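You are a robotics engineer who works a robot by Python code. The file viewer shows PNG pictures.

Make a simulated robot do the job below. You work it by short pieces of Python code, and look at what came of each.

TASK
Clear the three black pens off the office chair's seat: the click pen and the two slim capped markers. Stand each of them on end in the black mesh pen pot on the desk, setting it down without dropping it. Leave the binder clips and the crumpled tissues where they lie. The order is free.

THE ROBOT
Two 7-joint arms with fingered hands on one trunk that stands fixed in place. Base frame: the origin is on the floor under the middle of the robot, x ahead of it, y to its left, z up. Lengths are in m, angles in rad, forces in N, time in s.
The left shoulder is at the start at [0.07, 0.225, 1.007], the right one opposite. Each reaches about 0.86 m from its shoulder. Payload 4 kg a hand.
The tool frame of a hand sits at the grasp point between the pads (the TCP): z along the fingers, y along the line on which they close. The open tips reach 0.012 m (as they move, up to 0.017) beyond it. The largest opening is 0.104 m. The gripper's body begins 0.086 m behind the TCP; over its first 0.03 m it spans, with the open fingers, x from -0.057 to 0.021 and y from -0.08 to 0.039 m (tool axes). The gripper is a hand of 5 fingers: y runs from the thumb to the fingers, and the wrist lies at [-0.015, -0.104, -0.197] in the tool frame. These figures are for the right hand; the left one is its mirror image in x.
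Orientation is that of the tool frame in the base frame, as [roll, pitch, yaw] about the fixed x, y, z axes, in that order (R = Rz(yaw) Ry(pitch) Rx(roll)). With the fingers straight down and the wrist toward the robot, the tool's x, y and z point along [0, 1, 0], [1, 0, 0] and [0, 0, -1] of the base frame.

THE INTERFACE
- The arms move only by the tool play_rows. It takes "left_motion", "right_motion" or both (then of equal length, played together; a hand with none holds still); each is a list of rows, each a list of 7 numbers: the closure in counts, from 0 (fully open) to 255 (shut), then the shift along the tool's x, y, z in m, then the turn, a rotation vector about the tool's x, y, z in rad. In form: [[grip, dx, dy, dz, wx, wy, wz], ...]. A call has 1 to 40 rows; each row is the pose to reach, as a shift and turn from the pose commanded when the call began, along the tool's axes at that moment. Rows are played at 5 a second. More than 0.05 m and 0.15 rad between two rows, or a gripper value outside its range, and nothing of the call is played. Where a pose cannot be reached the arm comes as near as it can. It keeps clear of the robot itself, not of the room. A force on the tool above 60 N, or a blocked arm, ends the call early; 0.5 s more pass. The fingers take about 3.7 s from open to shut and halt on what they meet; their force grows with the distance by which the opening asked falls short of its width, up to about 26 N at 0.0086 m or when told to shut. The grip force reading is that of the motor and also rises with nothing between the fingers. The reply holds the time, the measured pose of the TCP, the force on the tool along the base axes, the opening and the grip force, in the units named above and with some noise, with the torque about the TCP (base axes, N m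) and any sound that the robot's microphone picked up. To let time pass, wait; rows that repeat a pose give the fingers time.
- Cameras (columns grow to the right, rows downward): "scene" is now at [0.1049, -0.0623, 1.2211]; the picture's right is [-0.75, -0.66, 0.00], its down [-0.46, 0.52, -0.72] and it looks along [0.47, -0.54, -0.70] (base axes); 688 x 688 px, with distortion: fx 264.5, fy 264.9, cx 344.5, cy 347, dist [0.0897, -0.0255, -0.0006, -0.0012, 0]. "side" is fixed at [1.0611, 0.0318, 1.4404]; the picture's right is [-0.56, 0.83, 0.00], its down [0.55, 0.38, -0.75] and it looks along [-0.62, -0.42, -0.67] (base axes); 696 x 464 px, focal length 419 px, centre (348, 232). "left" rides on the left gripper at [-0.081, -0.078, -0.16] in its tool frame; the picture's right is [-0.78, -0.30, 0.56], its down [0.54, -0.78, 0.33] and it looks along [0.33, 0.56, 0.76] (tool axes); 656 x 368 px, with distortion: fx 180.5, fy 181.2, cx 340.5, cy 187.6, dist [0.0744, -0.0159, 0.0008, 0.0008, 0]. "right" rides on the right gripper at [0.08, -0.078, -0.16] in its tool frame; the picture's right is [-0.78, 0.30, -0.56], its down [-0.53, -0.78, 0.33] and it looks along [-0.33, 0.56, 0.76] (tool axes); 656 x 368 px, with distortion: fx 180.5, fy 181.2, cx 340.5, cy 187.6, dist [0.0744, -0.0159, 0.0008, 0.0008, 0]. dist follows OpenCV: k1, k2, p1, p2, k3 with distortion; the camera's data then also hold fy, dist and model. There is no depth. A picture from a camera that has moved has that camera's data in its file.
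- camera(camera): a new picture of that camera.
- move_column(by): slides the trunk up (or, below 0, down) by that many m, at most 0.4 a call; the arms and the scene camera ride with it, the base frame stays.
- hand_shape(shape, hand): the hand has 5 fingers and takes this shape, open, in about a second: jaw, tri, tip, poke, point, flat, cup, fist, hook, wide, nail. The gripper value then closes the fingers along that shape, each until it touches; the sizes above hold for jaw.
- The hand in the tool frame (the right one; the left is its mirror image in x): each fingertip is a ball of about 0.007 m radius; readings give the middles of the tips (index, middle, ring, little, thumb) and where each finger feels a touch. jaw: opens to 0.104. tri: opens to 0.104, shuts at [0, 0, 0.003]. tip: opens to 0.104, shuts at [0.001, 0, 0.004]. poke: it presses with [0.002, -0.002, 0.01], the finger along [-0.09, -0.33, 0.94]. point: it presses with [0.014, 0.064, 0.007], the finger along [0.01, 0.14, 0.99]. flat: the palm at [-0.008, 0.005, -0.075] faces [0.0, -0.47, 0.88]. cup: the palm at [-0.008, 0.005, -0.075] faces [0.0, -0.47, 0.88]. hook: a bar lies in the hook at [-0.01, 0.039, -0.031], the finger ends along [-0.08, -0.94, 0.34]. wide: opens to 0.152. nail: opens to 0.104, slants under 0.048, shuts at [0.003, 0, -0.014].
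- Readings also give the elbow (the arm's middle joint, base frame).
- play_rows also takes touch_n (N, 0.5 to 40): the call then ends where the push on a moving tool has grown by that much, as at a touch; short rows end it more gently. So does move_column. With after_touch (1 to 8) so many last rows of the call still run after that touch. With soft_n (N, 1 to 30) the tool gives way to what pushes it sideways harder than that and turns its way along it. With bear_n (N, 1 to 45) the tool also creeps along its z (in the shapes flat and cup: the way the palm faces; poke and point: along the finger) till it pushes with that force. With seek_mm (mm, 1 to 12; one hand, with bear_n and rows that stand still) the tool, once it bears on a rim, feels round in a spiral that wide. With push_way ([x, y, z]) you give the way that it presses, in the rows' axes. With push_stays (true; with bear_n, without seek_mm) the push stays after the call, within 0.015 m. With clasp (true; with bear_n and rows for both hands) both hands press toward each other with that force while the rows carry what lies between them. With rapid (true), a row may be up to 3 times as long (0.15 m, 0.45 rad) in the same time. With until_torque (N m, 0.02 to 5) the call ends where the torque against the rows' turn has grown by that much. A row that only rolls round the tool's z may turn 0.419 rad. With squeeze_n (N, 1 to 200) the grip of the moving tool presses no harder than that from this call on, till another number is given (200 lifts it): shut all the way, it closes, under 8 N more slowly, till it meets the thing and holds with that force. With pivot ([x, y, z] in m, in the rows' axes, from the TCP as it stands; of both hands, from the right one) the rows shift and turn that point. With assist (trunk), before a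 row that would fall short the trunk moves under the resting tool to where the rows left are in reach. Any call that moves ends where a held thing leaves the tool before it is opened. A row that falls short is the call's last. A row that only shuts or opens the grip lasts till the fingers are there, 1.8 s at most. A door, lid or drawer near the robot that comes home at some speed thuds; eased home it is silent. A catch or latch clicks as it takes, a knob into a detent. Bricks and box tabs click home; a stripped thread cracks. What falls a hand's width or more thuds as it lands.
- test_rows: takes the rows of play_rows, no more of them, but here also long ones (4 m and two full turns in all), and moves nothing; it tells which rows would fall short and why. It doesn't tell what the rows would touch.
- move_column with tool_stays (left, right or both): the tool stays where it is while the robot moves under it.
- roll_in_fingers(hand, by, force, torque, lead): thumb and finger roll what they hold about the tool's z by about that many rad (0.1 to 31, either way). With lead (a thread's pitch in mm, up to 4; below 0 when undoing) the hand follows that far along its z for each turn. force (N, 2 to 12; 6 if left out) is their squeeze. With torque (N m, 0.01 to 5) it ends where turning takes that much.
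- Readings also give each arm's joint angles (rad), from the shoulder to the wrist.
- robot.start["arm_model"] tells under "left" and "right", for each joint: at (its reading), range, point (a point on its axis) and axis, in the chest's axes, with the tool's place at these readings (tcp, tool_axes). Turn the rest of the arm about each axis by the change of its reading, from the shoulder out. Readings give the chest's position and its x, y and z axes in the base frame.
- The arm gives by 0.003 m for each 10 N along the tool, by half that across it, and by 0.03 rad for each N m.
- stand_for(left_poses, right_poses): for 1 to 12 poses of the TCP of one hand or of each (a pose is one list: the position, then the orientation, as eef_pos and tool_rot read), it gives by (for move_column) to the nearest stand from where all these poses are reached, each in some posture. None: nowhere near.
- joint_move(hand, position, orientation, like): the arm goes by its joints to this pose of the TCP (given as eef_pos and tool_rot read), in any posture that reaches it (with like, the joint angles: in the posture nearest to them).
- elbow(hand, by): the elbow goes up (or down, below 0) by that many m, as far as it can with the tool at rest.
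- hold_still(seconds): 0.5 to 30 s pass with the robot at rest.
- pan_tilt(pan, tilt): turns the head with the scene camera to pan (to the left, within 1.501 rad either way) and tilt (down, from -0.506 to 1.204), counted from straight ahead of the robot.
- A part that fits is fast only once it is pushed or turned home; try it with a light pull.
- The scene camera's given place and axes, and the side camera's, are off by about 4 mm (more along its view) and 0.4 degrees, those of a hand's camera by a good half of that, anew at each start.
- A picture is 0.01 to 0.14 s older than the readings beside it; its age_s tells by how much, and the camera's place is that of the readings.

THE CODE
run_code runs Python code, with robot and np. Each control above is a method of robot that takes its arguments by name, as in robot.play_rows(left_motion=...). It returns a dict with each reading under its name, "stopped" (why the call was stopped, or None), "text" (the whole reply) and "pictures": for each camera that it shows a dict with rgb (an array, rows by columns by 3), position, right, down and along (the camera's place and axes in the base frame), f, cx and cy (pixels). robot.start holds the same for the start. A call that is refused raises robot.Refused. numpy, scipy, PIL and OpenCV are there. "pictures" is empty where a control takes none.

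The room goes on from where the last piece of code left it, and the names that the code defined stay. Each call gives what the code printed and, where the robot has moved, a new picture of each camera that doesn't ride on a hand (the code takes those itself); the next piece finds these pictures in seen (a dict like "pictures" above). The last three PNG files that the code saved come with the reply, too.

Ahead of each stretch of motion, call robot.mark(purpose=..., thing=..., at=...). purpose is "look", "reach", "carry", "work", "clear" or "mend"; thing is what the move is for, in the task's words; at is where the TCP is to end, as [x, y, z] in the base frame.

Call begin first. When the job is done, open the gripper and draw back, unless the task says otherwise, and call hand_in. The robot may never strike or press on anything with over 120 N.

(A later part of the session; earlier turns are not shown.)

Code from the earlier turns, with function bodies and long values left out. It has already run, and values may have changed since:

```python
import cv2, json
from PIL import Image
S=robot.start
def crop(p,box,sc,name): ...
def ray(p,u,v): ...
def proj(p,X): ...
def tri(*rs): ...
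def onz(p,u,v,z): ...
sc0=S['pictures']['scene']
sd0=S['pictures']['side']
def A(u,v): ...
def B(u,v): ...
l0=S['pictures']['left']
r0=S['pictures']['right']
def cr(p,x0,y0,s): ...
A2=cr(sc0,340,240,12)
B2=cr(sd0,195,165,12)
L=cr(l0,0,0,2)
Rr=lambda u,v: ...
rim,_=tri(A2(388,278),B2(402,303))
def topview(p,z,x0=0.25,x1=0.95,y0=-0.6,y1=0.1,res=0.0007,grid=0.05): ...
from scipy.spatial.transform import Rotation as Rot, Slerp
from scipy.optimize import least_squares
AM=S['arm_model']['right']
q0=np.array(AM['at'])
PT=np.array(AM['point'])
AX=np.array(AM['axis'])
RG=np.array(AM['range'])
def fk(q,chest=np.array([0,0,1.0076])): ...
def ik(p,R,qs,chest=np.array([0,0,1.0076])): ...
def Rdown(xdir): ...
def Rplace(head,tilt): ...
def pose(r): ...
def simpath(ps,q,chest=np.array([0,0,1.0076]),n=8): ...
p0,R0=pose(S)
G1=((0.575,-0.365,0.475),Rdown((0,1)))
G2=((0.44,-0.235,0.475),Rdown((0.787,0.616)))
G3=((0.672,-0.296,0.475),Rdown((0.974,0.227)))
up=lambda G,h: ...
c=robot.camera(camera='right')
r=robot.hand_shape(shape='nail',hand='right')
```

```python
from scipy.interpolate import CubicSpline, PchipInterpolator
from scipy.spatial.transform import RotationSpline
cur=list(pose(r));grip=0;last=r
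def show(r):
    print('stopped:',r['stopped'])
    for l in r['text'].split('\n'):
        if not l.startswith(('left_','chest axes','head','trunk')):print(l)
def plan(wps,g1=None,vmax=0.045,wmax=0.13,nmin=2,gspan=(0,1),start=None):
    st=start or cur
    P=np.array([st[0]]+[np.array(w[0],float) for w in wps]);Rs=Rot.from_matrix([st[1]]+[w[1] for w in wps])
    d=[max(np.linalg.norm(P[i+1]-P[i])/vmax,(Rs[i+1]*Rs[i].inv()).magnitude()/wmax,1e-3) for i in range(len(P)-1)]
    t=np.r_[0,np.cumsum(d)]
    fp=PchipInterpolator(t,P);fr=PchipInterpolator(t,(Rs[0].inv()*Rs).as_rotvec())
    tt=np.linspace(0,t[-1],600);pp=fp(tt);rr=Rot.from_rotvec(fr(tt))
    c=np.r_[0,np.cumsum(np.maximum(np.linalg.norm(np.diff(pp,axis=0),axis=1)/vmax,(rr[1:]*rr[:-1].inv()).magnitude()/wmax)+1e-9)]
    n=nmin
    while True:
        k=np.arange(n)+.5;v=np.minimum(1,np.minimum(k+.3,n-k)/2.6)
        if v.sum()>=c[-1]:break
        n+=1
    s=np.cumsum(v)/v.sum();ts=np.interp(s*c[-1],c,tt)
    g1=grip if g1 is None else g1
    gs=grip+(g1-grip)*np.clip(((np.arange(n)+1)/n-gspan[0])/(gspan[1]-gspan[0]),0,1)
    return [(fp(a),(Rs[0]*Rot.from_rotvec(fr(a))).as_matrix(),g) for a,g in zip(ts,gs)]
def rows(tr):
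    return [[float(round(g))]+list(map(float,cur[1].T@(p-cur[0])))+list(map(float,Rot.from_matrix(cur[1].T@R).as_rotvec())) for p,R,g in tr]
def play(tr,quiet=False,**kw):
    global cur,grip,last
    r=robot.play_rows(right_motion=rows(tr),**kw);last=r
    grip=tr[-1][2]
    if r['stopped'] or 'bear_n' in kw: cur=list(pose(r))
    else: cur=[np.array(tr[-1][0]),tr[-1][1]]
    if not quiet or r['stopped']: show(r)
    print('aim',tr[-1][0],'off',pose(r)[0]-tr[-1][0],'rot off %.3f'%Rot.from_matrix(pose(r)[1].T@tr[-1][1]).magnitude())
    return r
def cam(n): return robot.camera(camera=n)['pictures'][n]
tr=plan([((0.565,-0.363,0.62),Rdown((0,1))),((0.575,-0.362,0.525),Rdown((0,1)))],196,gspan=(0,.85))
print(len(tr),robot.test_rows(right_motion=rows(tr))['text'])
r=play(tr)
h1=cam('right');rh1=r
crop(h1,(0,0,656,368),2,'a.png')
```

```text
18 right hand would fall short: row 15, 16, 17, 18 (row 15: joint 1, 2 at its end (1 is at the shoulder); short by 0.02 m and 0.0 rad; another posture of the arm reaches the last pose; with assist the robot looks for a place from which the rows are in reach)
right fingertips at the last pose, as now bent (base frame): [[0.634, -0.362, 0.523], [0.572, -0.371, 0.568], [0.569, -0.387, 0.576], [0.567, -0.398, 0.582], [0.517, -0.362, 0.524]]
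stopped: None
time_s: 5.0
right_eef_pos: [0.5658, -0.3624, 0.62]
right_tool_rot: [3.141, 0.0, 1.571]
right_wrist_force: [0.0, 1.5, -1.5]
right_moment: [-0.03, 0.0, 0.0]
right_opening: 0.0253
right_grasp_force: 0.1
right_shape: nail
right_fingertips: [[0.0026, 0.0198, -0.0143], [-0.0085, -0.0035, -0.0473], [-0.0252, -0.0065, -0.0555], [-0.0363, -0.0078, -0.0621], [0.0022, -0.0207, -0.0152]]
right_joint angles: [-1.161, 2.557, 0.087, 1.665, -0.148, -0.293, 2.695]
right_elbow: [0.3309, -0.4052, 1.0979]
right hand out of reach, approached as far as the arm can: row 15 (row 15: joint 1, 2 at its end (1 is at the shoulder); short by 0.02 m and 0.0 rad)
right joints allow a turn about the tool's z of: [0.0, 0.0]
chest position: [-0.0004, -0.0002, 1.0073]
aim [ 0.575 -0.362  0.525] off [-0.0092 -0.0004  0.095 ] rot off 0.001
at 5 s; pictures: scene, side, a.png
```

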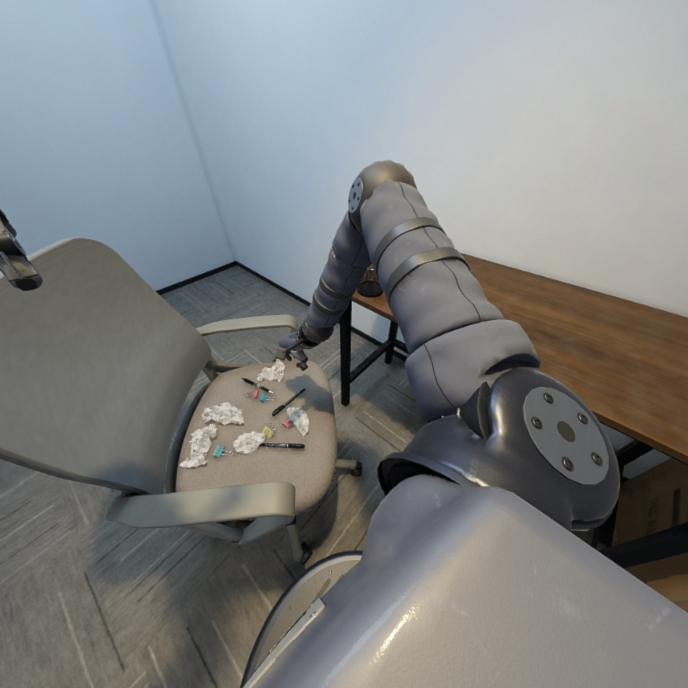

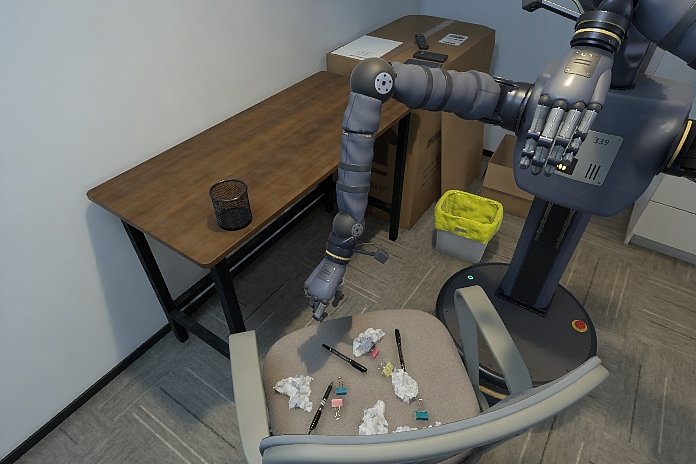

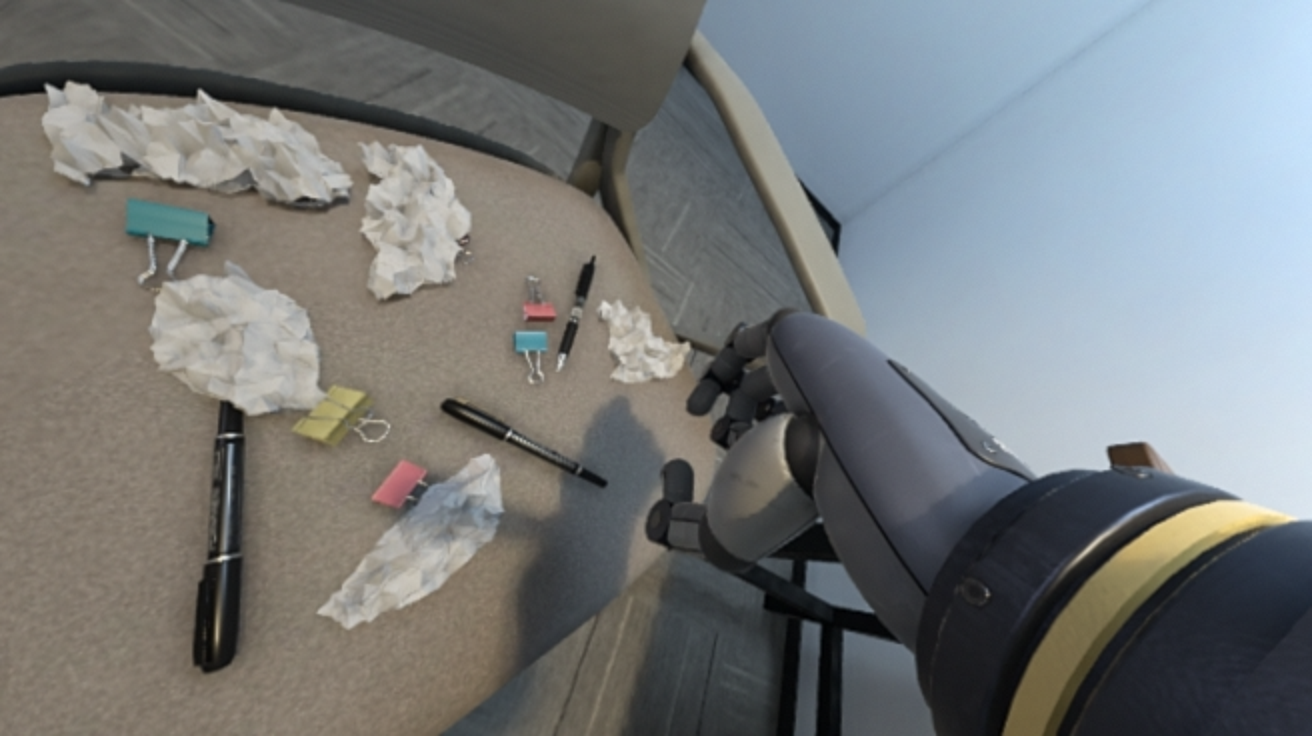

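```python
cur=list(pose(r))
qn=np.array(r['right_joint angles']);print(fk(qn)[0],cur[0])
tgt=np.array([0.575,-0.362,0.55])
for like in ([0.65,0.86,-1.19,1.23,0.64,-0.5,0.73],[0.3,1.0,-0.95,1.4,0.5,-0.5,1.3],[0,1.2,-0.75,1.4,0.3,-0.4,1.8]):
    qt,e=ik(tgt,Rdown((0,1)),np.array(like));print('qt',qt,e,fk(qt)[2][3])
    for s in np.linspace(0,1,6):
        a,b,P=fk(qn*(1-s)+qt*s);print('  ',a,np.round(Rot.from_matrix(b.T@Rdown((0,1))).magnitude(),2),P[3])
crop(h1,(200,110,380,290),6,'a.png')
Image.fromarray(topview(h1,0.476,x0=0.38,x1=0.82,y0=-0.46,y1=-0.1,res=0.0004,grid=0.02)).save('b.png')
```

```text
[ 0.5653 -0.3631  0.6214] [ 0.5658 -0.3624  0.62  ]
qt [ 0.7187  0.9857 -1.1607  1.471   0.6985 -0.6685  0.7459] 7.473498365473839e-06 [ 0.206  -0.4898  0.8643]
   [ 0.5653 -0.3631  0.6214] 0.0 [ 0.3312 -0.4054  1.0995]
   [ 0.5555 -0.5783  0.7285] 0.41 [ 0.2273 -0.4851  1.1374]
   [ 0.4717 -0.6941  0.7286] 0.64 [ 0.1297 -0.5367  1.0996]
   [ 0.4308 -0.6808  0.6385] 0.64 [ 0.0857 -0.5551  1.0093]
   [ 0.4799 -0.5533  0.5533] 0.42 [ 0.1162 -0.5386  0.9144]
   [ 0.575 -0.362  0.55 ] 0.0 [ 0.206  -0.4898  0.8643]
qt [ 0.665   0.9712 -1.0773  1.4711  0.6948 -0.6912  0.703 ] 2.9048413058754742e-05 [ 0.2012 -0.4874  0.8556]
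   [ 0.5653 -0.3631  0.6214] 0.0 [ 0.3312 -0.4054  1.0995]
   [ 0.5581 -0.5742  0.7268] 0.41 [ 0.2284 -0.4854  1.1353]
   [ 0.4775 -0.6903  0.7287] 0.63 [ 0.1314 -0.5371  1.0971]
   [ 0.4358 -0.6802  0.6412] 0.64 [ 0.0862 -0.555   1.0067]
   [ 0.4816 -0.5554  0.5556] 0.42 [ 0.114  -0.5376  0.9101]
   [ 0.575 -0.362  0.55 ] 0.0 [ 0.2012 -0.4874  0.8556]
qt [ 0.6427  0.9642 -1.0422  1.4712  0.6926 -0.701   0.6849] 5.564763943501243e-05 [ 0.1993 -0.4861  0.8518]
   [ 0.5653 -0.3631  0.6214] 0.0 [ 0.3312 -0.4054  1.0995]
   [ 0.5592 -0.5725  0.7261] 0.41 [ 0.2287 -0.4856  1.1344]
   [ 0.4798 -0.6886  0.7287] 0.63 [ 0.132  -0.5373  1.0959]
   [ 0.4378 -0.6799  0.6422] 0.63 [ 0.0864 -0.555   1.0054]
   [ 0.4823 -0.5561  0.5565] 0.42 [ 0.113  -0.5371  0.9081]
   [ 0.575 -0.362  0.55 ] 0.0 [ 0.1993 -0.4861  0.8518]
at 5 s; pictures: a.png, b.png
```

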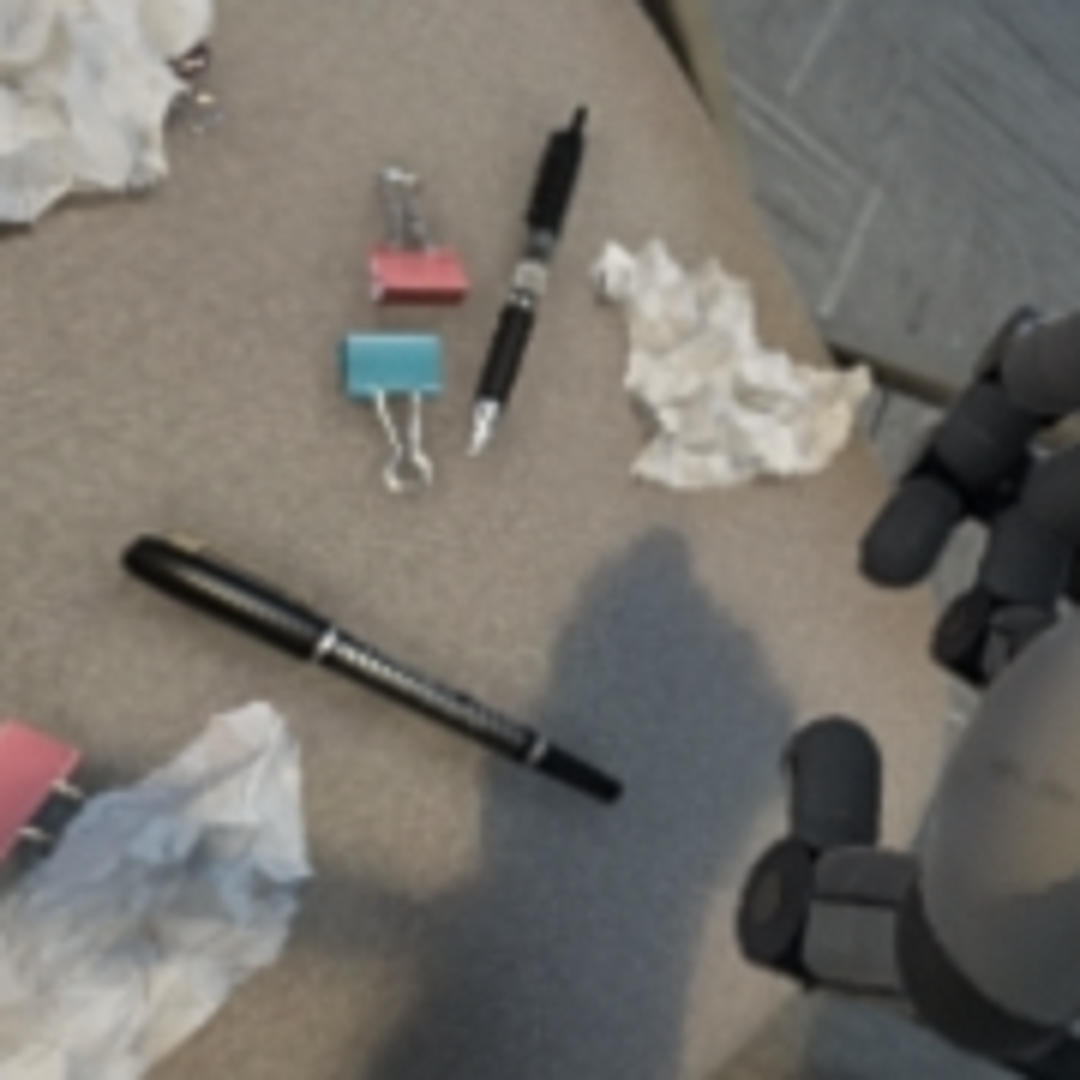

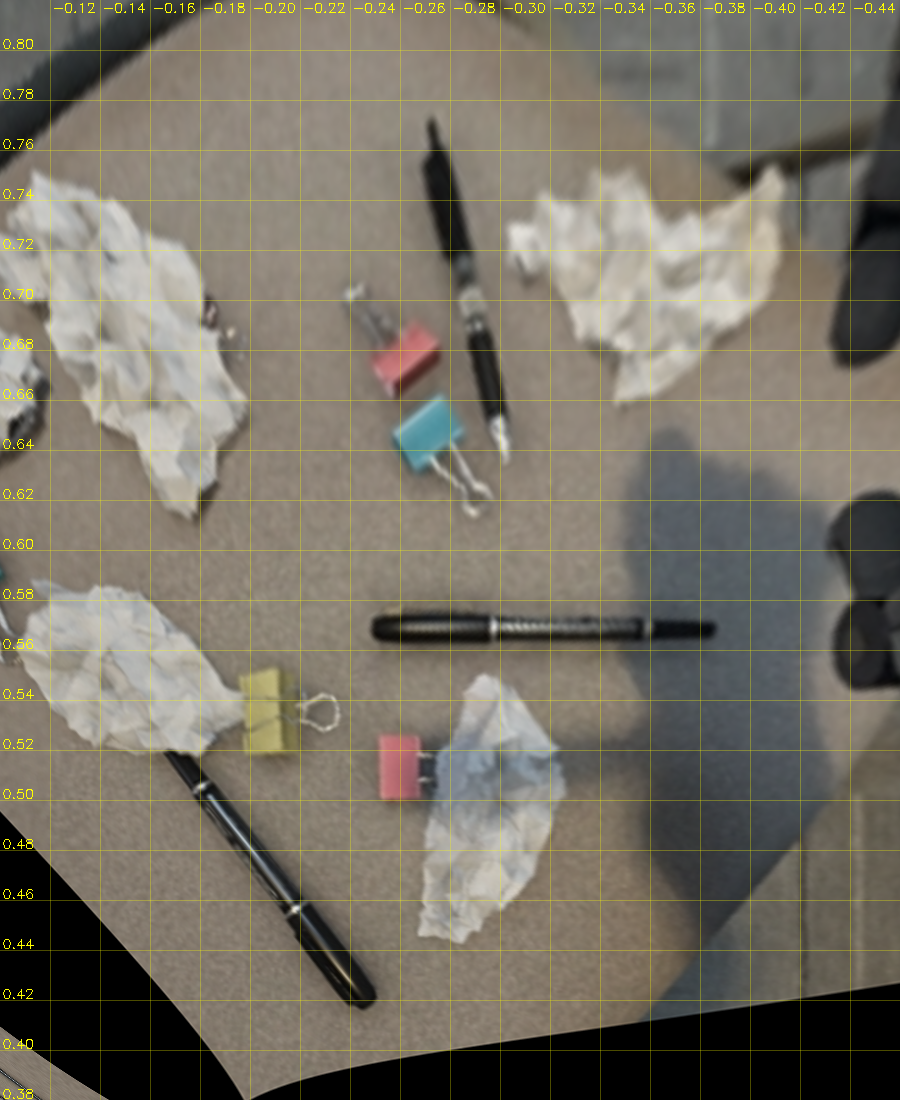

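```python
r=robot.elbow(hand='right',by=-0.21);show(r);last=r
cur=list(pose(r))
h2=cam('right');rh2=r
crop(h2,(200,110,380,290),6,'a.png')
tr=plan([((0.569,-0.360,0.47),Rdown((0,1)))])
print(robot.test_rows(right_motion=rows(tr))['text'])
```

```text
stopped: None
time_s: 5.5
right_eef_pos: [0.5658, -0.3621, 0.62]
right_tool_rot: [3.141, 0.0, 1.571]
right_wrist_force: [-1.1, 0.1, 0.8]
right_moment: [-0.02, 0.03, 0.01]
right_opening: 0.0253
right_grasp_force: 0.0
right_shape: nail
right_fingertips: [[0.0026, 0.0198, -0.0143], [-0.0085, -0.0035, -0.0473], [-0.0252, -0.0065, -0.0555], [-0.0363, -0.0078, -0.0621], [0.0022, -0.0207, -0.0152]]
right_joint angles: [-1.161, 2.557, 0.089, 1.667, -0.147, -0.295, 2.693]
right_elbow: [0.3309, -0.4052, 1.0979]
right hand out of reach, approached as far as the arm can: row 1
chest position: [-0.0003, -0.0001, 1.0073]
right hand would fall short: row 1, 2, 3, 4, 5, 6 (row 1: joint 1, 2 at its end (1 is at the shoulder); short by 0.012 m and 0.0 rad; another posture of the arm reaches the last pose; with assist the robot looks for a place from which the rows are in reach)
right fingertips at the last pose, as now bent (base frame): [[0.589, -0.359, 0.485], [0.565, -0.37, 0.518], [0.562, -0.386, 0.526], [0.561, -0.397, 0.533], [0.548, -0.359, 0.486]]
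at 6 s; pictures: scene, side, a.png
```

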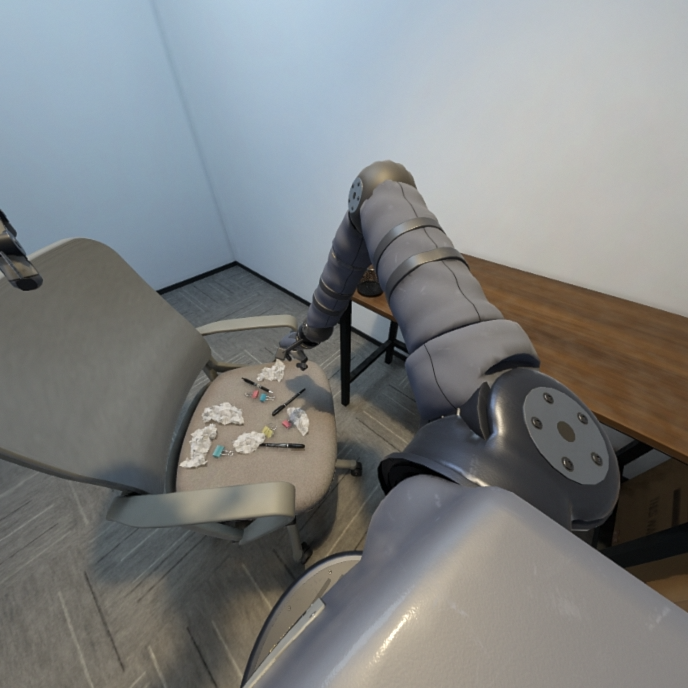

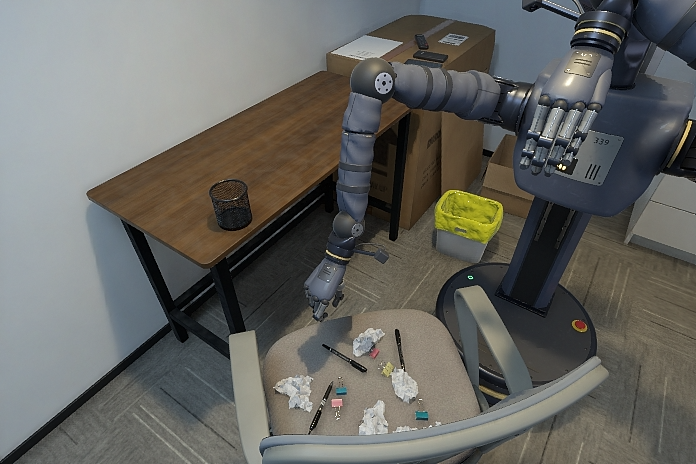

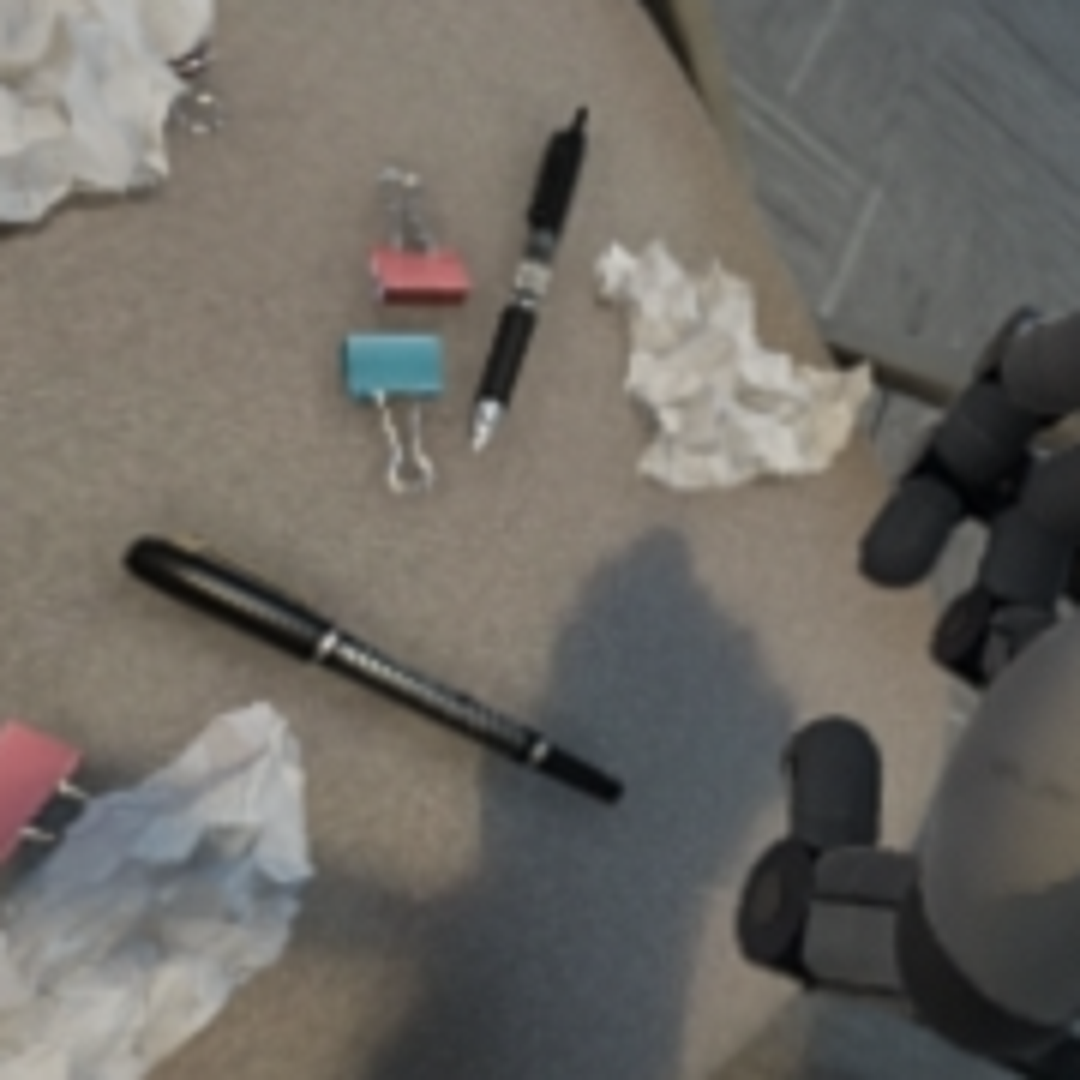

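```python
def jac(q):
    R=np.eye(3);t=np.zeros(3);P=[];W=[]
    for i in range(7):
        P.append(R@PT[i]+t);a=AX[i]/np.linalg.norm(AX[i]);W.append(R@a)
        Ri=Rot.from_rotvec(a*(q[i]-q0[i])).as_matrix()
        t=R@(PT[i]-Ri@PT[i])+t;R=R@Ri
    e=R@np.array(AM['tcp'])+t
    return np.array([np.r_[np.cross(W[i],e-P[i]),W[i]] for i in range(7)]).T
def dls(p,R,q,chest,it=30):
    q=q.copy()
    for _ in range(it):
        a,b,_P=fk(q,chest);e=np.r_[p-a,Rot.from_matrix(R@b.T).as_rotvec()]
        if np.linalg.norm(e)<1e-4:break
        J=jac(q)
        for _2 in range(3):
            dq=J.T@np.linalg.solve(J@J.T+1e-4*np.eye(6),e)
            bad=((q+dq<RG[:,0])&(q<=RG[:,0]+1e-6))|((q+dq>RG[:,1])&(q>=RG[:,1]-1e-6))
            if not bad.any():break
            J[:,bad]=0
        dq*=min(1,0.1/np.abs(dq).max());q=np.clip(q+dq,RG[:,0],RG[:,1])
    return q,np.linalg.norm(e)
def simtr(tr,q,cz,every=3):
    ch=np.array([0,0,cz])
    for i,(p,R,g) in enumerate(tr):
        q,e=dls(p,R,q,ch)
        if i%every==0 or i==len(tr)-1:
            P=fk(q,ch)[2];print(i,np.round(p,3),'q',np.round(q,2),'e %.3f'%e,'elb',np.round(P[3],2),'wr',np.round(P[5],2))
    return q
tr=plan([((0.565,-0.363,0.62),Rdown((0,1))),((0.575,-0.362,0.525),Rdown((0,1)))],start=[p0,R0])
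simtr(tr,q0,1.0076)
for uv in ((208,264),(300,193),(422,97),(322,71)): print(onz(sd0,*uv,0.742))
print('trunk low')
tr=plan([((0.569,-0.36,0.46),Rdown((0,1)))],start=[cur[0]-[0,0,.18],cur[1]]);q=simtr(tr,np.clip(qn,RG[:,0],RG[:,1]),0.827)
for hd in (-30,-45,-60):
    print(hd)
    RP=Rplace(np.radians(hd),np.radians(12))
    tr=plan([((0.565,-0.365,0.6),Rdown((0,1))),((0.5,-0.5,0.97),RP),((0.53,-0.67,1.0),RP),((0.54,-0.68,0.86),RP)],start=[np.array([0.569,-0.36,0.46]),cur[1]]);simtr(tr,q,0.827)
```

```text
0 [ 0.28  -0.388  1.102] q [ 0.96  1.96  0.02  2.08  2.07 -1.68  0.48] e 0.000 elb [-0.02 -0.53  1.1 ] wr [ 0.18 -0.4   1.3 ]
3 [ 0.363 -0.381  1.021] q [ 0.82  1.81 -0.12  2.18  1.79 -1.48  0.57] e 0.000 elb [ 0.03 -0.55  1.07] wr [ 0.26 -0.4   1.22]
6 [ 0.444 -0.374  0.919] q [ 0.58  1.42 -0.12  2.17  1.35 -1.51  0.61] e 0.000 elb [ 0.11 -0.55  0.98] wr [ 0.34 -0.39  1.12]
9 [ 0.508 -0.368  0.806] q [ 0.51  1.2  -0.32  2.04  1.02 -1.35  0.57] e 0.000 elb [ 0.15 -0.53  0.91] wr [ 0.4  -0.38  1.  ]
12 [ 0.551 -0.364  0.684] q [ 0.43  1.01 -0.47  1.81  0.78 -1.13  0.5 ] e 0.000 elb [ 0.16 -0.5   0.85] wr [ 0.45 -0.38  0.88]
15 [ 0.573 -0.362  0.558] q [ 0.38  0.82 -0.56  1.5   0.64 -0.87  0.42] e 0.000 elb [ 0.17 -0.46  0.8 ] wr [ 0.47 -0.38  0.76]
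17 [ 0.575 -0.362  0.525] q [ 0.37  0.77 -0.58  1.4   0.62 -0.79  0.39] e 0.000 elb [ 0.17 -0.45  0.79] wr [ 0.47 -0.38  0.72]
[ 0.6883 -0.6132  0.742 ]
[ 0.3556 -0.6121  0.742 ]
[-0.4027 -0.6171  0.742 ]
[-0.3964 -1.1013  0.742 ]
trunk low
0 [ 0.568 -0.361  0.452] q [-1.13  2.57  0.08  1.68 -0.12 -0.28  2.68] e 0.000 elb [ 0.33 -0.4   0.93] wr [ 0.46 -0.38  0.65]
1 [ 0.569 -0.36   0.46 ] q [-1.1   2.57  0.07  1.69 -0.09 -0.27  2.65] e 0.000 elb [ 0.33 -0.4   0.93] wr [ 0.46 -0.38  0.66]
-30
0 [ 0.569 -0.36   0.473] q [-1.06  2.57  0.06  1.71 -0.06 -0.25  2.62] e 0.000 elb [ 0.32 -0.4   0.95] wr [ 0.46 -0.38  0.67]
3 [ 0.565 -0.364  0.591] q [-0.7   2.57 -0.03  1.83  0.96 -0.12  1.61] e 0.000 elb [ 0.26 -0.4   1.03] wr [ 0.46 -0.38  0.79]
6 [ 0.552 -0.379  0.715] q [-0.33  2.57 -0.07  1.94  1.6  -0.24  0.76] e 0.000 elb [ 0.18 -0.41  1.08] wr [ 0.43 -0.37  0.9 ]
9 [ 0.537 -0.396  0.792] q [-0.08  2.56 -0.13  2.06  1.27 -0.26  0.74] e 0.000 elb [ 0.11 -0.41  1.1 ] wr [ 0.38 -0.37  0.95]
12 [ 0.523 -0.416  0.854] q [ 0.14  2.49 -0.21  2.13  0.98 -0.24  0.6 ] e 0.000 elb [ 0.05 -0.43  1.09] wr [ 0.34 -0.38  0.98]
15 [ 0.51  -0.444  0.912] q [ 0.36  2.44 -0.35  2.12  0.74 -0.08  0.39] e 0.000 elb [ 0.   -0.44  1.06] wr [ 0.3  -0.42  1.  ]
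18 [ 0.502 -0.522  0.977] q [ 0.43  2.43 -0.51  1.85  0.58  0.31  0.26] e 0.000 elb [-0.02 -0.45  1.06] wr [ 0.29 -0.52  1.03]
21 [ 0.524 -0.649  0.998] q [ 0.18  2.32 -0.51  1.3   0.52  0.68  0.31] e 0.000 elb [ 0.05 -0.47  1.04] wr [ 0.31 -0.64  1.05]
24 [ 0.539 -0.68   0.894] q [ 0.19  2.09 -0.54  1.32  0.5   0.61  0.11] e 0.000 elb [ 0.06 -0.52  0.98] wr [ 0.32 -0.68  0.95]
26 [ 0.54 -0.68  0.86] q [ 0.23  2.03 -0.57  1.35  0.49  0.58  0.04] e 0.000 elb [ 0.06 -0.53  0.96] wr [ 0.32 -0.68  0.92]
-45
0 [ 0.569 -0.36   0.474] q [-1.06  2.57  0.06  1.71 -0.06 -0.25  2.62] e 0.000 elb [ 0.32 -0.4   0.95] wr [ 0.46 -0.38  0.67]
3 [ 0.565 -0.364  0.592] q [-0.7   2.57 -0.03  1.83  0.97 -0.12  1.61] e 0.000 elb [ 0.26 -0.4   1.03] wr [ 0.46 -0.38  0.79]
6 [ 0.551 -0.379  0.717] q [-0.33  2.56 -0.05  1.94  1.59 -0.3   0.79] e 0.000 elb [ 0.18 -0.41  1.08] wr [ 0.43 -0.37  0.9 ]
9 [ 0.535 -0.398  0.799] q [-0.09  2.57 -0.06  2.05  1.31 -0.41  0.73] e 0.000 elb [ 0.12 -0.41  1.1 ] wr [ 0.39 -0.35  0.96]
12 [ 0.52  -0.422  0.866] q [ 0.11  2.55 -0.13  2.14  1.01 -0.42  0.63] e 0.000 elb [ 0.06 -0.41  1.1 ] wr [ 0.34 -0.36  0.99]
15 [ 0.506 -0.458  0.931] q [ 0.32  2.49 -0.27  2.15  0.73 -0.33  0.44] e 0.000 elb [ 0.01 -0.43  1.08] wr [ 0.31 -0.39  1.01]
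18 [ 0.508 -0.563  0.986] q [ 0.35  2.49 -0.47  1.84  0.65  0.06  0.31] e 0.000 elb [-0.   -0.43  1.08] wr [ 0.3  -0.5   1.04]
21 [ 0.534 -0.675  0.98 ] q [ 0.14  2.35 -0.5   1.42  0.61  0.33  0.29] e 0.000 elb [ 0.05 -0.47  1.05] wr [ 0.33 -0.61  1.04]
24 [ 0.54  -0.68   0.868] q [ 0.32  2.06 -0.56  1.56  0.53  0.14  0.05] e 0.000 elb [ 0.04 -0.52  0.97] wr [ 0.33 -0.62  0.92]
25 [ 0.54 -0.68  0.86] q [ 0.34  2.03 -0.58  1.57  0.52  0.12  0.03] e 0.000 elb [ 0.04 -0.53  0.96] wr [ 0.33 -0.62  0.92]
-60
0 [ 0.569 -0.36   0.474] q [-1.06  2.57  0.06  1.71 -0.06 -0.25  2.62] e 0.000 elb [ 0.32 -0.4   0.95] wr [ 0.46 -0.38  0.67]
3 [ 0.565 -0.365  0.593] q [-0.69  2.57 -0.03  1.83  1.   -0.12  1.57] e 0.000 elb [ 0.26 -0.4   1.03] wr [ 0.46 -0.38  0.79]
6 [ 0.551 -0.38   0.721] q [-0.33  2.56 -0.01  1.93  1.59 -0.37  0.8 ] e 0.000 elb [ 0.18 -0.41  1.08] wr [ 0.43 -0.36  0.91]
9 [ 0.533 -0.402  0.808] q [-0.12  2.57  0.02  2.04  1.35 -0.58  0.72] e 0.000 elb [ 0.12 -0.4   1.1 ] wr [ 0.39 -0.33  0.97]
12 [ 0.517 -0.429  0.88 ] q [ 0.06  2.57 -0.01  2.13  1.1  -0.67  0.6 ] e 0.000 elb [ 0.07 -0.4   1.1 ] wr [ 0.35 -0.33  1.  ]
15 [ 0.501 -0.479  0.955] q [ 0.26  2.53 -0.16  2.14  0.8  -0.6   0.41] e 0.000 elb [ 0.02 -0.42  1.09] wr [ 0.32 -0.37  1.02]
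18 [ 0.515 -0.604  0.992] q [ 0.23  2.52 -0.39  1.79  0.86 -0.21  0.21] e 0.000 elb [ 0.03 -0.42  1.09] wr [ 0.33 -0.49  1.05]
21 [ 0.537 -0.678  0.937] q [ 0.17  2.25 -0.39  1.61  0.74 -0.18  0.09] e 0.000 elb [ 0.05 -0.49  1.03] wr [ 0.35 -0.57  0.99]
24 [ 0.54 -0.68  0.86] q [ 0.32  1.98 -0.44  1.69  0.5  -0.33  0.05] e 0.000 elb [ 0.05 -0.53  0.95] wr [ 0.35 -0.57  0.92]
at 6 s; pictures: none, as the robot has not moved
```

```python
robot.mark(purpose='reach',thing='slim capped marker (middle of the seat)',at=[0.569,-0.363,0.464])
r=robot.move_column(by=-0.08,tool_stays='right');print(r['stopped'],r['right_eef_pos'],r['chest position'])
if not r['stopped'] and abs(r['right_eef_pos'][2]-0.62)<0.01:
    r=robot.move_column(by=-0.11)
show(r);last=r;cur=list(pose(r))
h3=cam('right');rh3=r
crop(h3,(240,110,420,290),6,'a.png')
```

```text
None [0.5661, -0.3625, 0.6205] [0.0005, -0.0, 0.9265]
stopped: None
time_s: 9.1
right_eef_pos: [0.5663, -0.363, 0.5122]
right_tool_rot: [3.141, 0.0, 1.571]
right_wrist_force: [-0.1, -0.5, -0.3]
right_moment: [0.01, -0.01, 0.01]
right_opening: 0.0253
right_grasp_force: 0.1
right_shape: nail
right_fingertips: [[0.0026, 0.0198, -0.0143], [-0.0085, -0.0035, -0.0473], [-0.0252, -0.0065, -0.0555], [-0.0363, -0.0078, -0.0621], [0.0022, -0.0207, -0.0152]]
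right_joint angles: [-0.904, 2.56, 0.014, 1.782, 0.131, -0.195, 2.433]
right_elbow: [0.298, -0.4059, 0.9698]
chest position: [-0.0002, 0.0007, 0.8165]
at 9 s; pictures: scene, side, a.png
```

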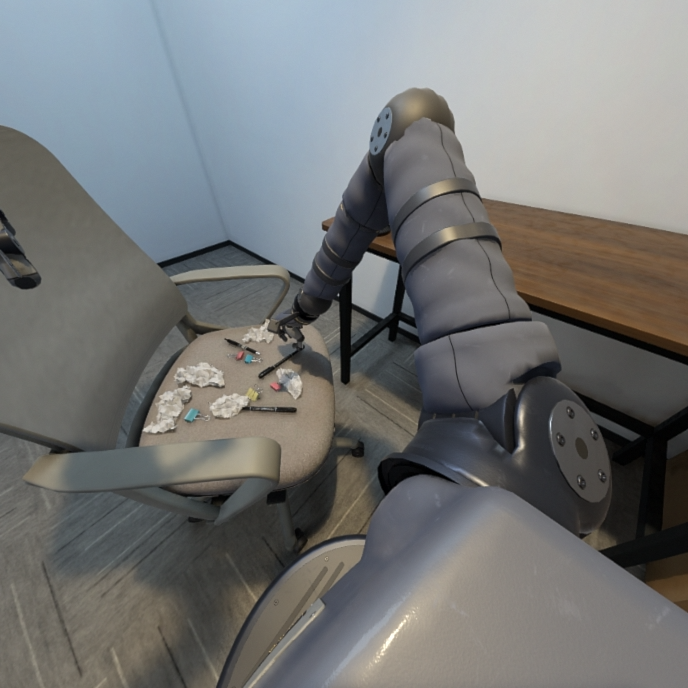

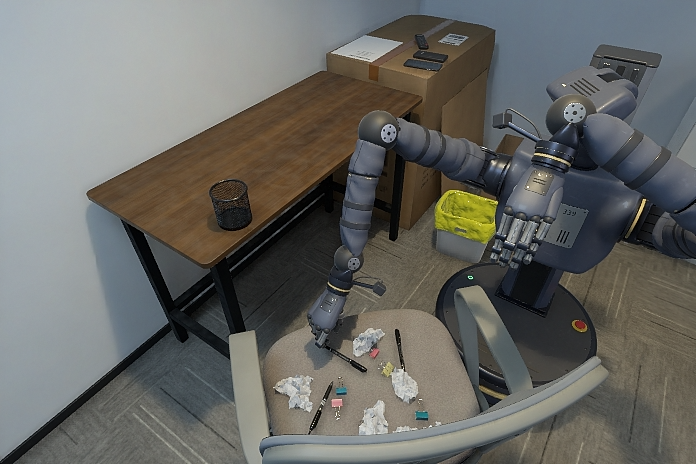

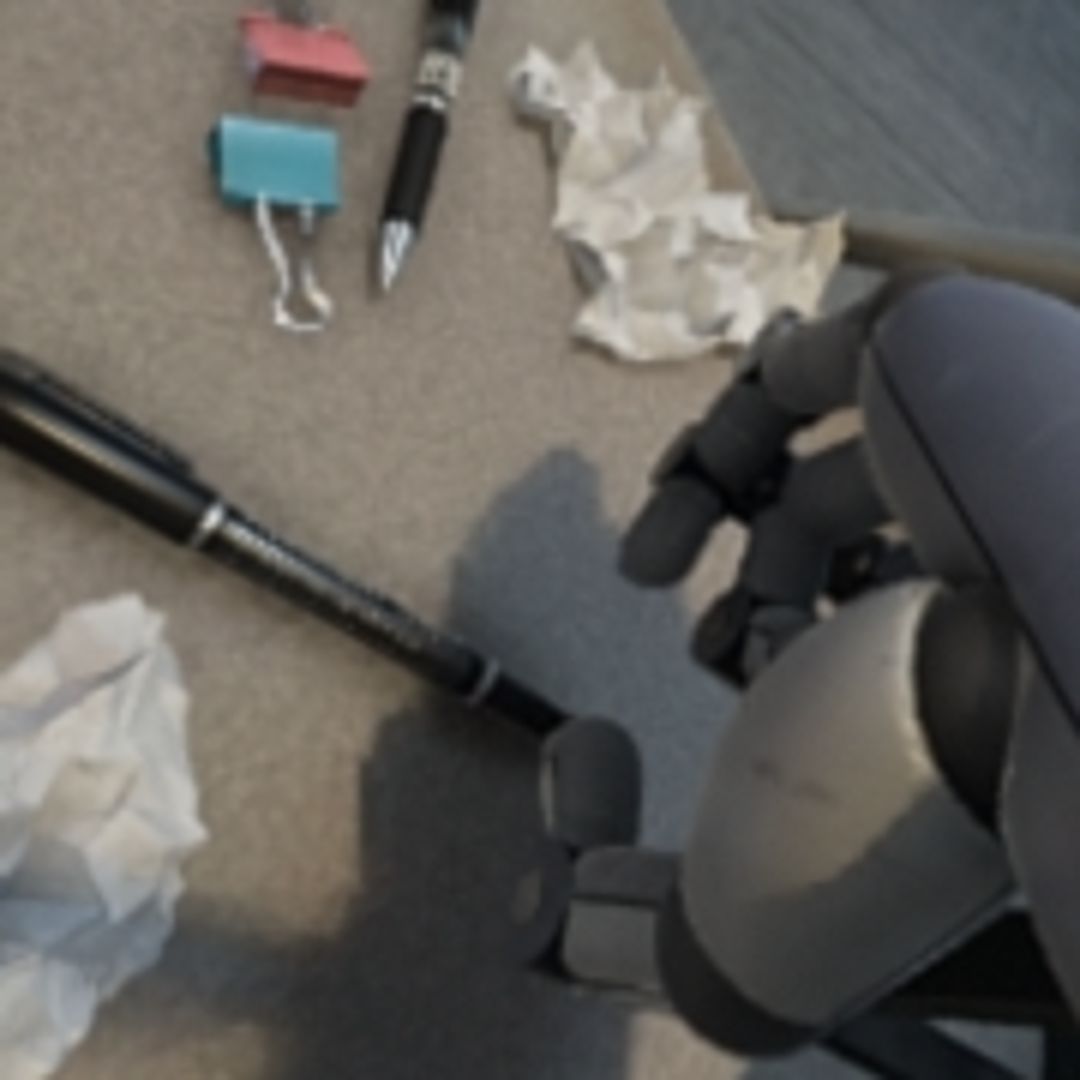

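```python
H2=cr(h2,200,110,6);H3=cr(h3,240,110,6)
for k,a,b in (('ring',(325,644),(208,524)),('ring2',(537,751),(484,682)),('click tip',(477,452),(385,296)),('click ring',(521,301),(431,99)),('click cone',(488,402),(400,224))):
    print(k,*tri(H2(*a),H3(*b)))
def tips(r):
    p,R=pose(r);return np.array(r['right_fingertips'])@R.T+p
uv=proj(h3,tips(rh3));print((uv-[240,110]+.5)*6-.5)
im=np.array(Image.fromarray(h3['rgb']).crop((310,170,390,270)).resize((800,1000),Image.BICUBIC))
im=(255*(im/255.)**0.6).astype(np.uint8)
for X,u in zip(tips(rh3),uv):
    cv2.circle(im,tuple(int(a) for a in (u-[310,170]+.5)*10),int(10*180.5*0.007/np.linalg.norm(X-h3['position'])),(255,0,0),1)
Image.fromarray(im).save('a.png')
Image.fromarray(topview(h3,0.474,x0=0.42,x1=0.82,y0=-0.46,y1=-0.14,res=0.0004,grid=0.02)).save('b.png')
crop(h3,(0,0,656,368),2,'c.png')
```

```text
ring [ 0.5674 -0.2971  0.4806] [0.0005, 0.0005]
ring2 [ 0.5673 -0.3575  0.4808] [0.0001, 0.0001]
click tip [ 0.6393 -0.3041  0.47  ] [0.0008, 0.0008]
click ring [ 0.6859 -0.2899  0.4811] [0.0002, 0.0002]
click cone [ 0.6499 -0.2982  0.4805] [0.0005, 0.0005]
[[ 658.4448  545.3084]
 [ 810.3256  654.4206]
 [ 933.1299  719.3107]
 [1025.6228  758.5999]
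 [ 593.4153  761.431 ]]
at 9 s; pictures: a.png, b.png, c.png
```

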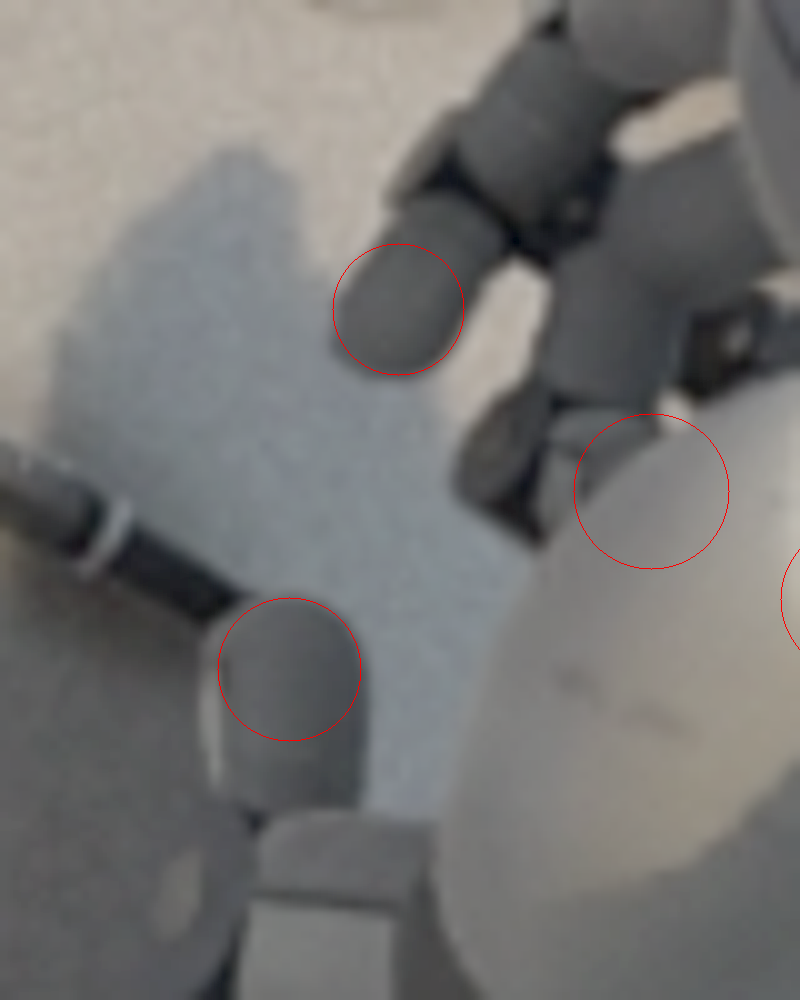

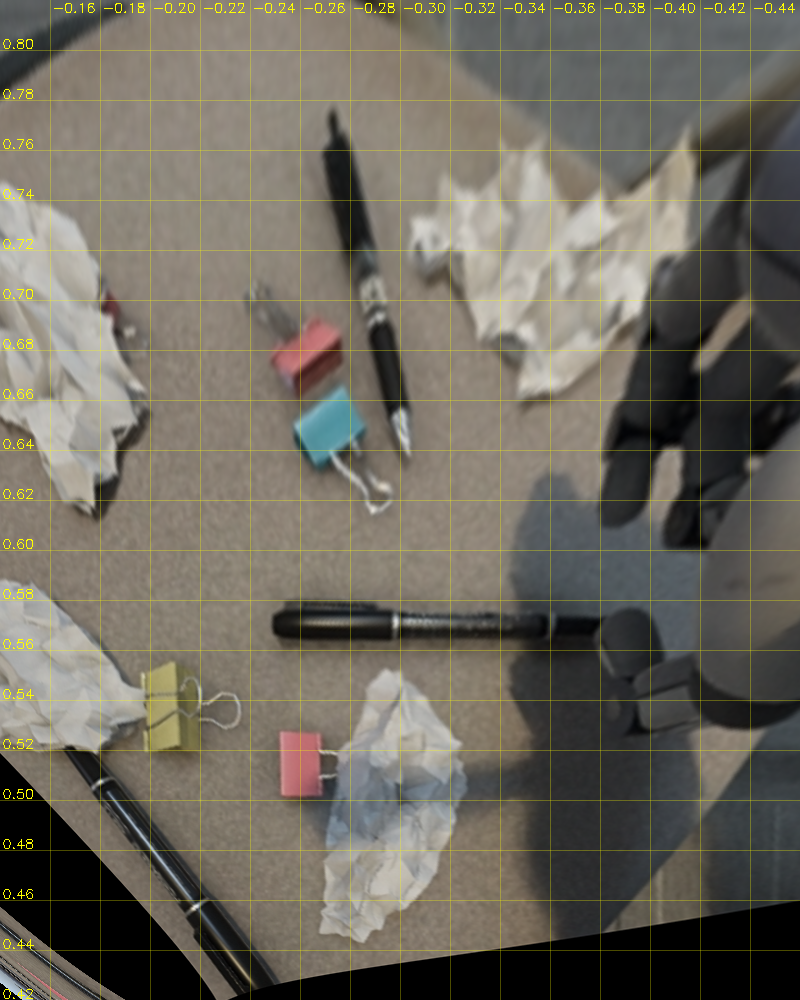

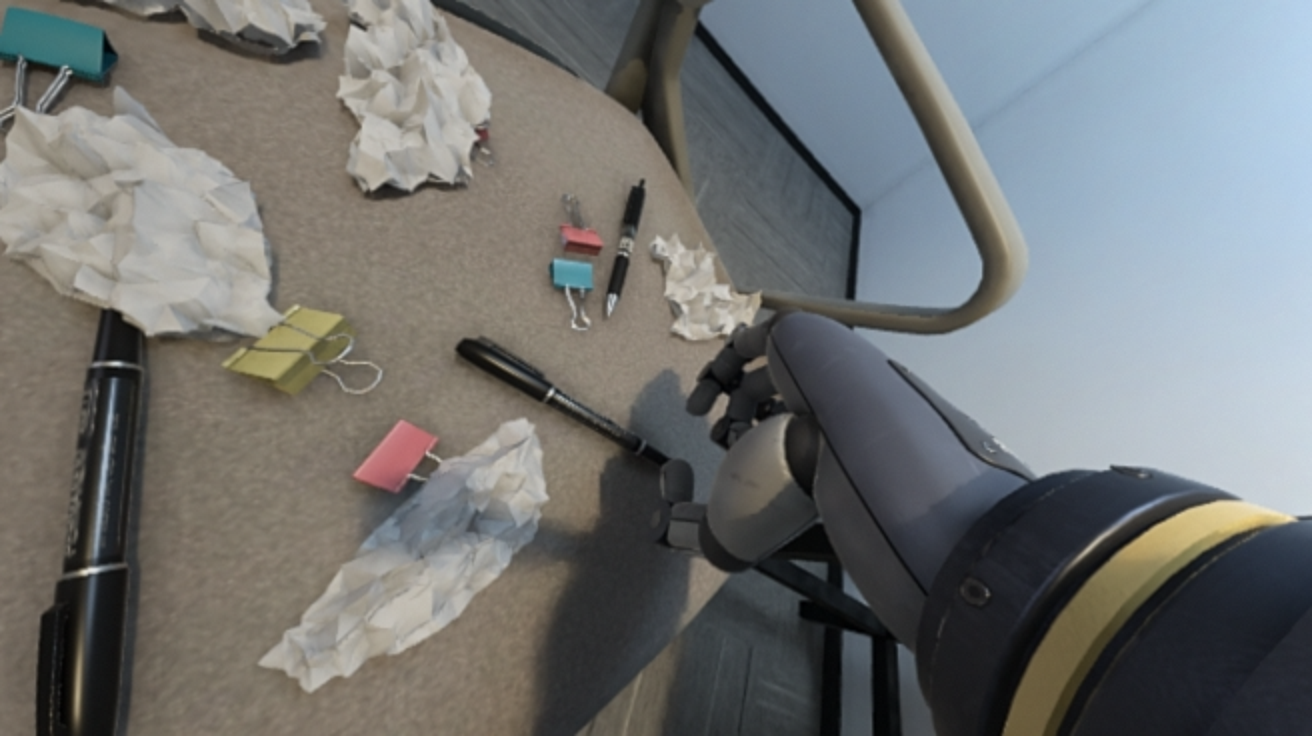

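```python
def ok(tr):
    t=robot.test_rows(right_motion=rows(tr))['text']
    if 'fall short' in t: print(t.split('\n')[0]);return False
    return True
def hold(n,g=None): return [(cur[0].copy(),cur[1],grip if g is None else g)]*n
assert ok(plan([((0.5693,-0.3685,0.455),Rdown((0,1)))]))
r=play(plan([((0.5693,-0.3685,0.468),Rdown((0,1)))],vmax=0.025),quiet=True)
r=play(hold(5),bear_n=3)
h4=cam('right');crop(h4,(240,110,420,290),6,'a.png')
```

```text
aim [ 0.5693 -0.3685  0.468 ] off [ 0.0006  0.0005 -0.0016] rot off 0.001
stopped: None
time_s: 11.9
right_eef_pos: [0.5687, -0.3674, 0.46]
right_tool_rot: [3.141, 0.0, 1.571]
right_wrist_force: [0.7, 0.9, 0.2]
right_mean force: [0.04, -0.04, 0.04]
right_moment: [0.02, 0.03, 0.01]
right_opening: 0.0245
right_grasp_force: 0.0
right_shape: nail
right_fingertips: [[0.0025, 0.0187, -0.0136], [-0.0085, -0.0035, -0.0473], [-0.0252, -0.0065, -0.0555], [-0.0363, -0.0078, -0.0621], [0.0016, -0.0194, -0.0144]]
right_joint angles: [-1.08, 2.463, 0.145, 1.696, 0.192, -0.25, 2.265]
right_elbow: [0.3016, -0.4311, 0.9226]
right joints allow a turn about the tool's z of: [0.698, -0.524]
chest position: [0.0001, -0.0007, 0.8175]
aim [ 0.5693 -0.3685  0.468 ] off [-0.0006  0.0011 -0.008 ] rot off 0.001
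at 12 s; pictures: scene, side, a.png
```

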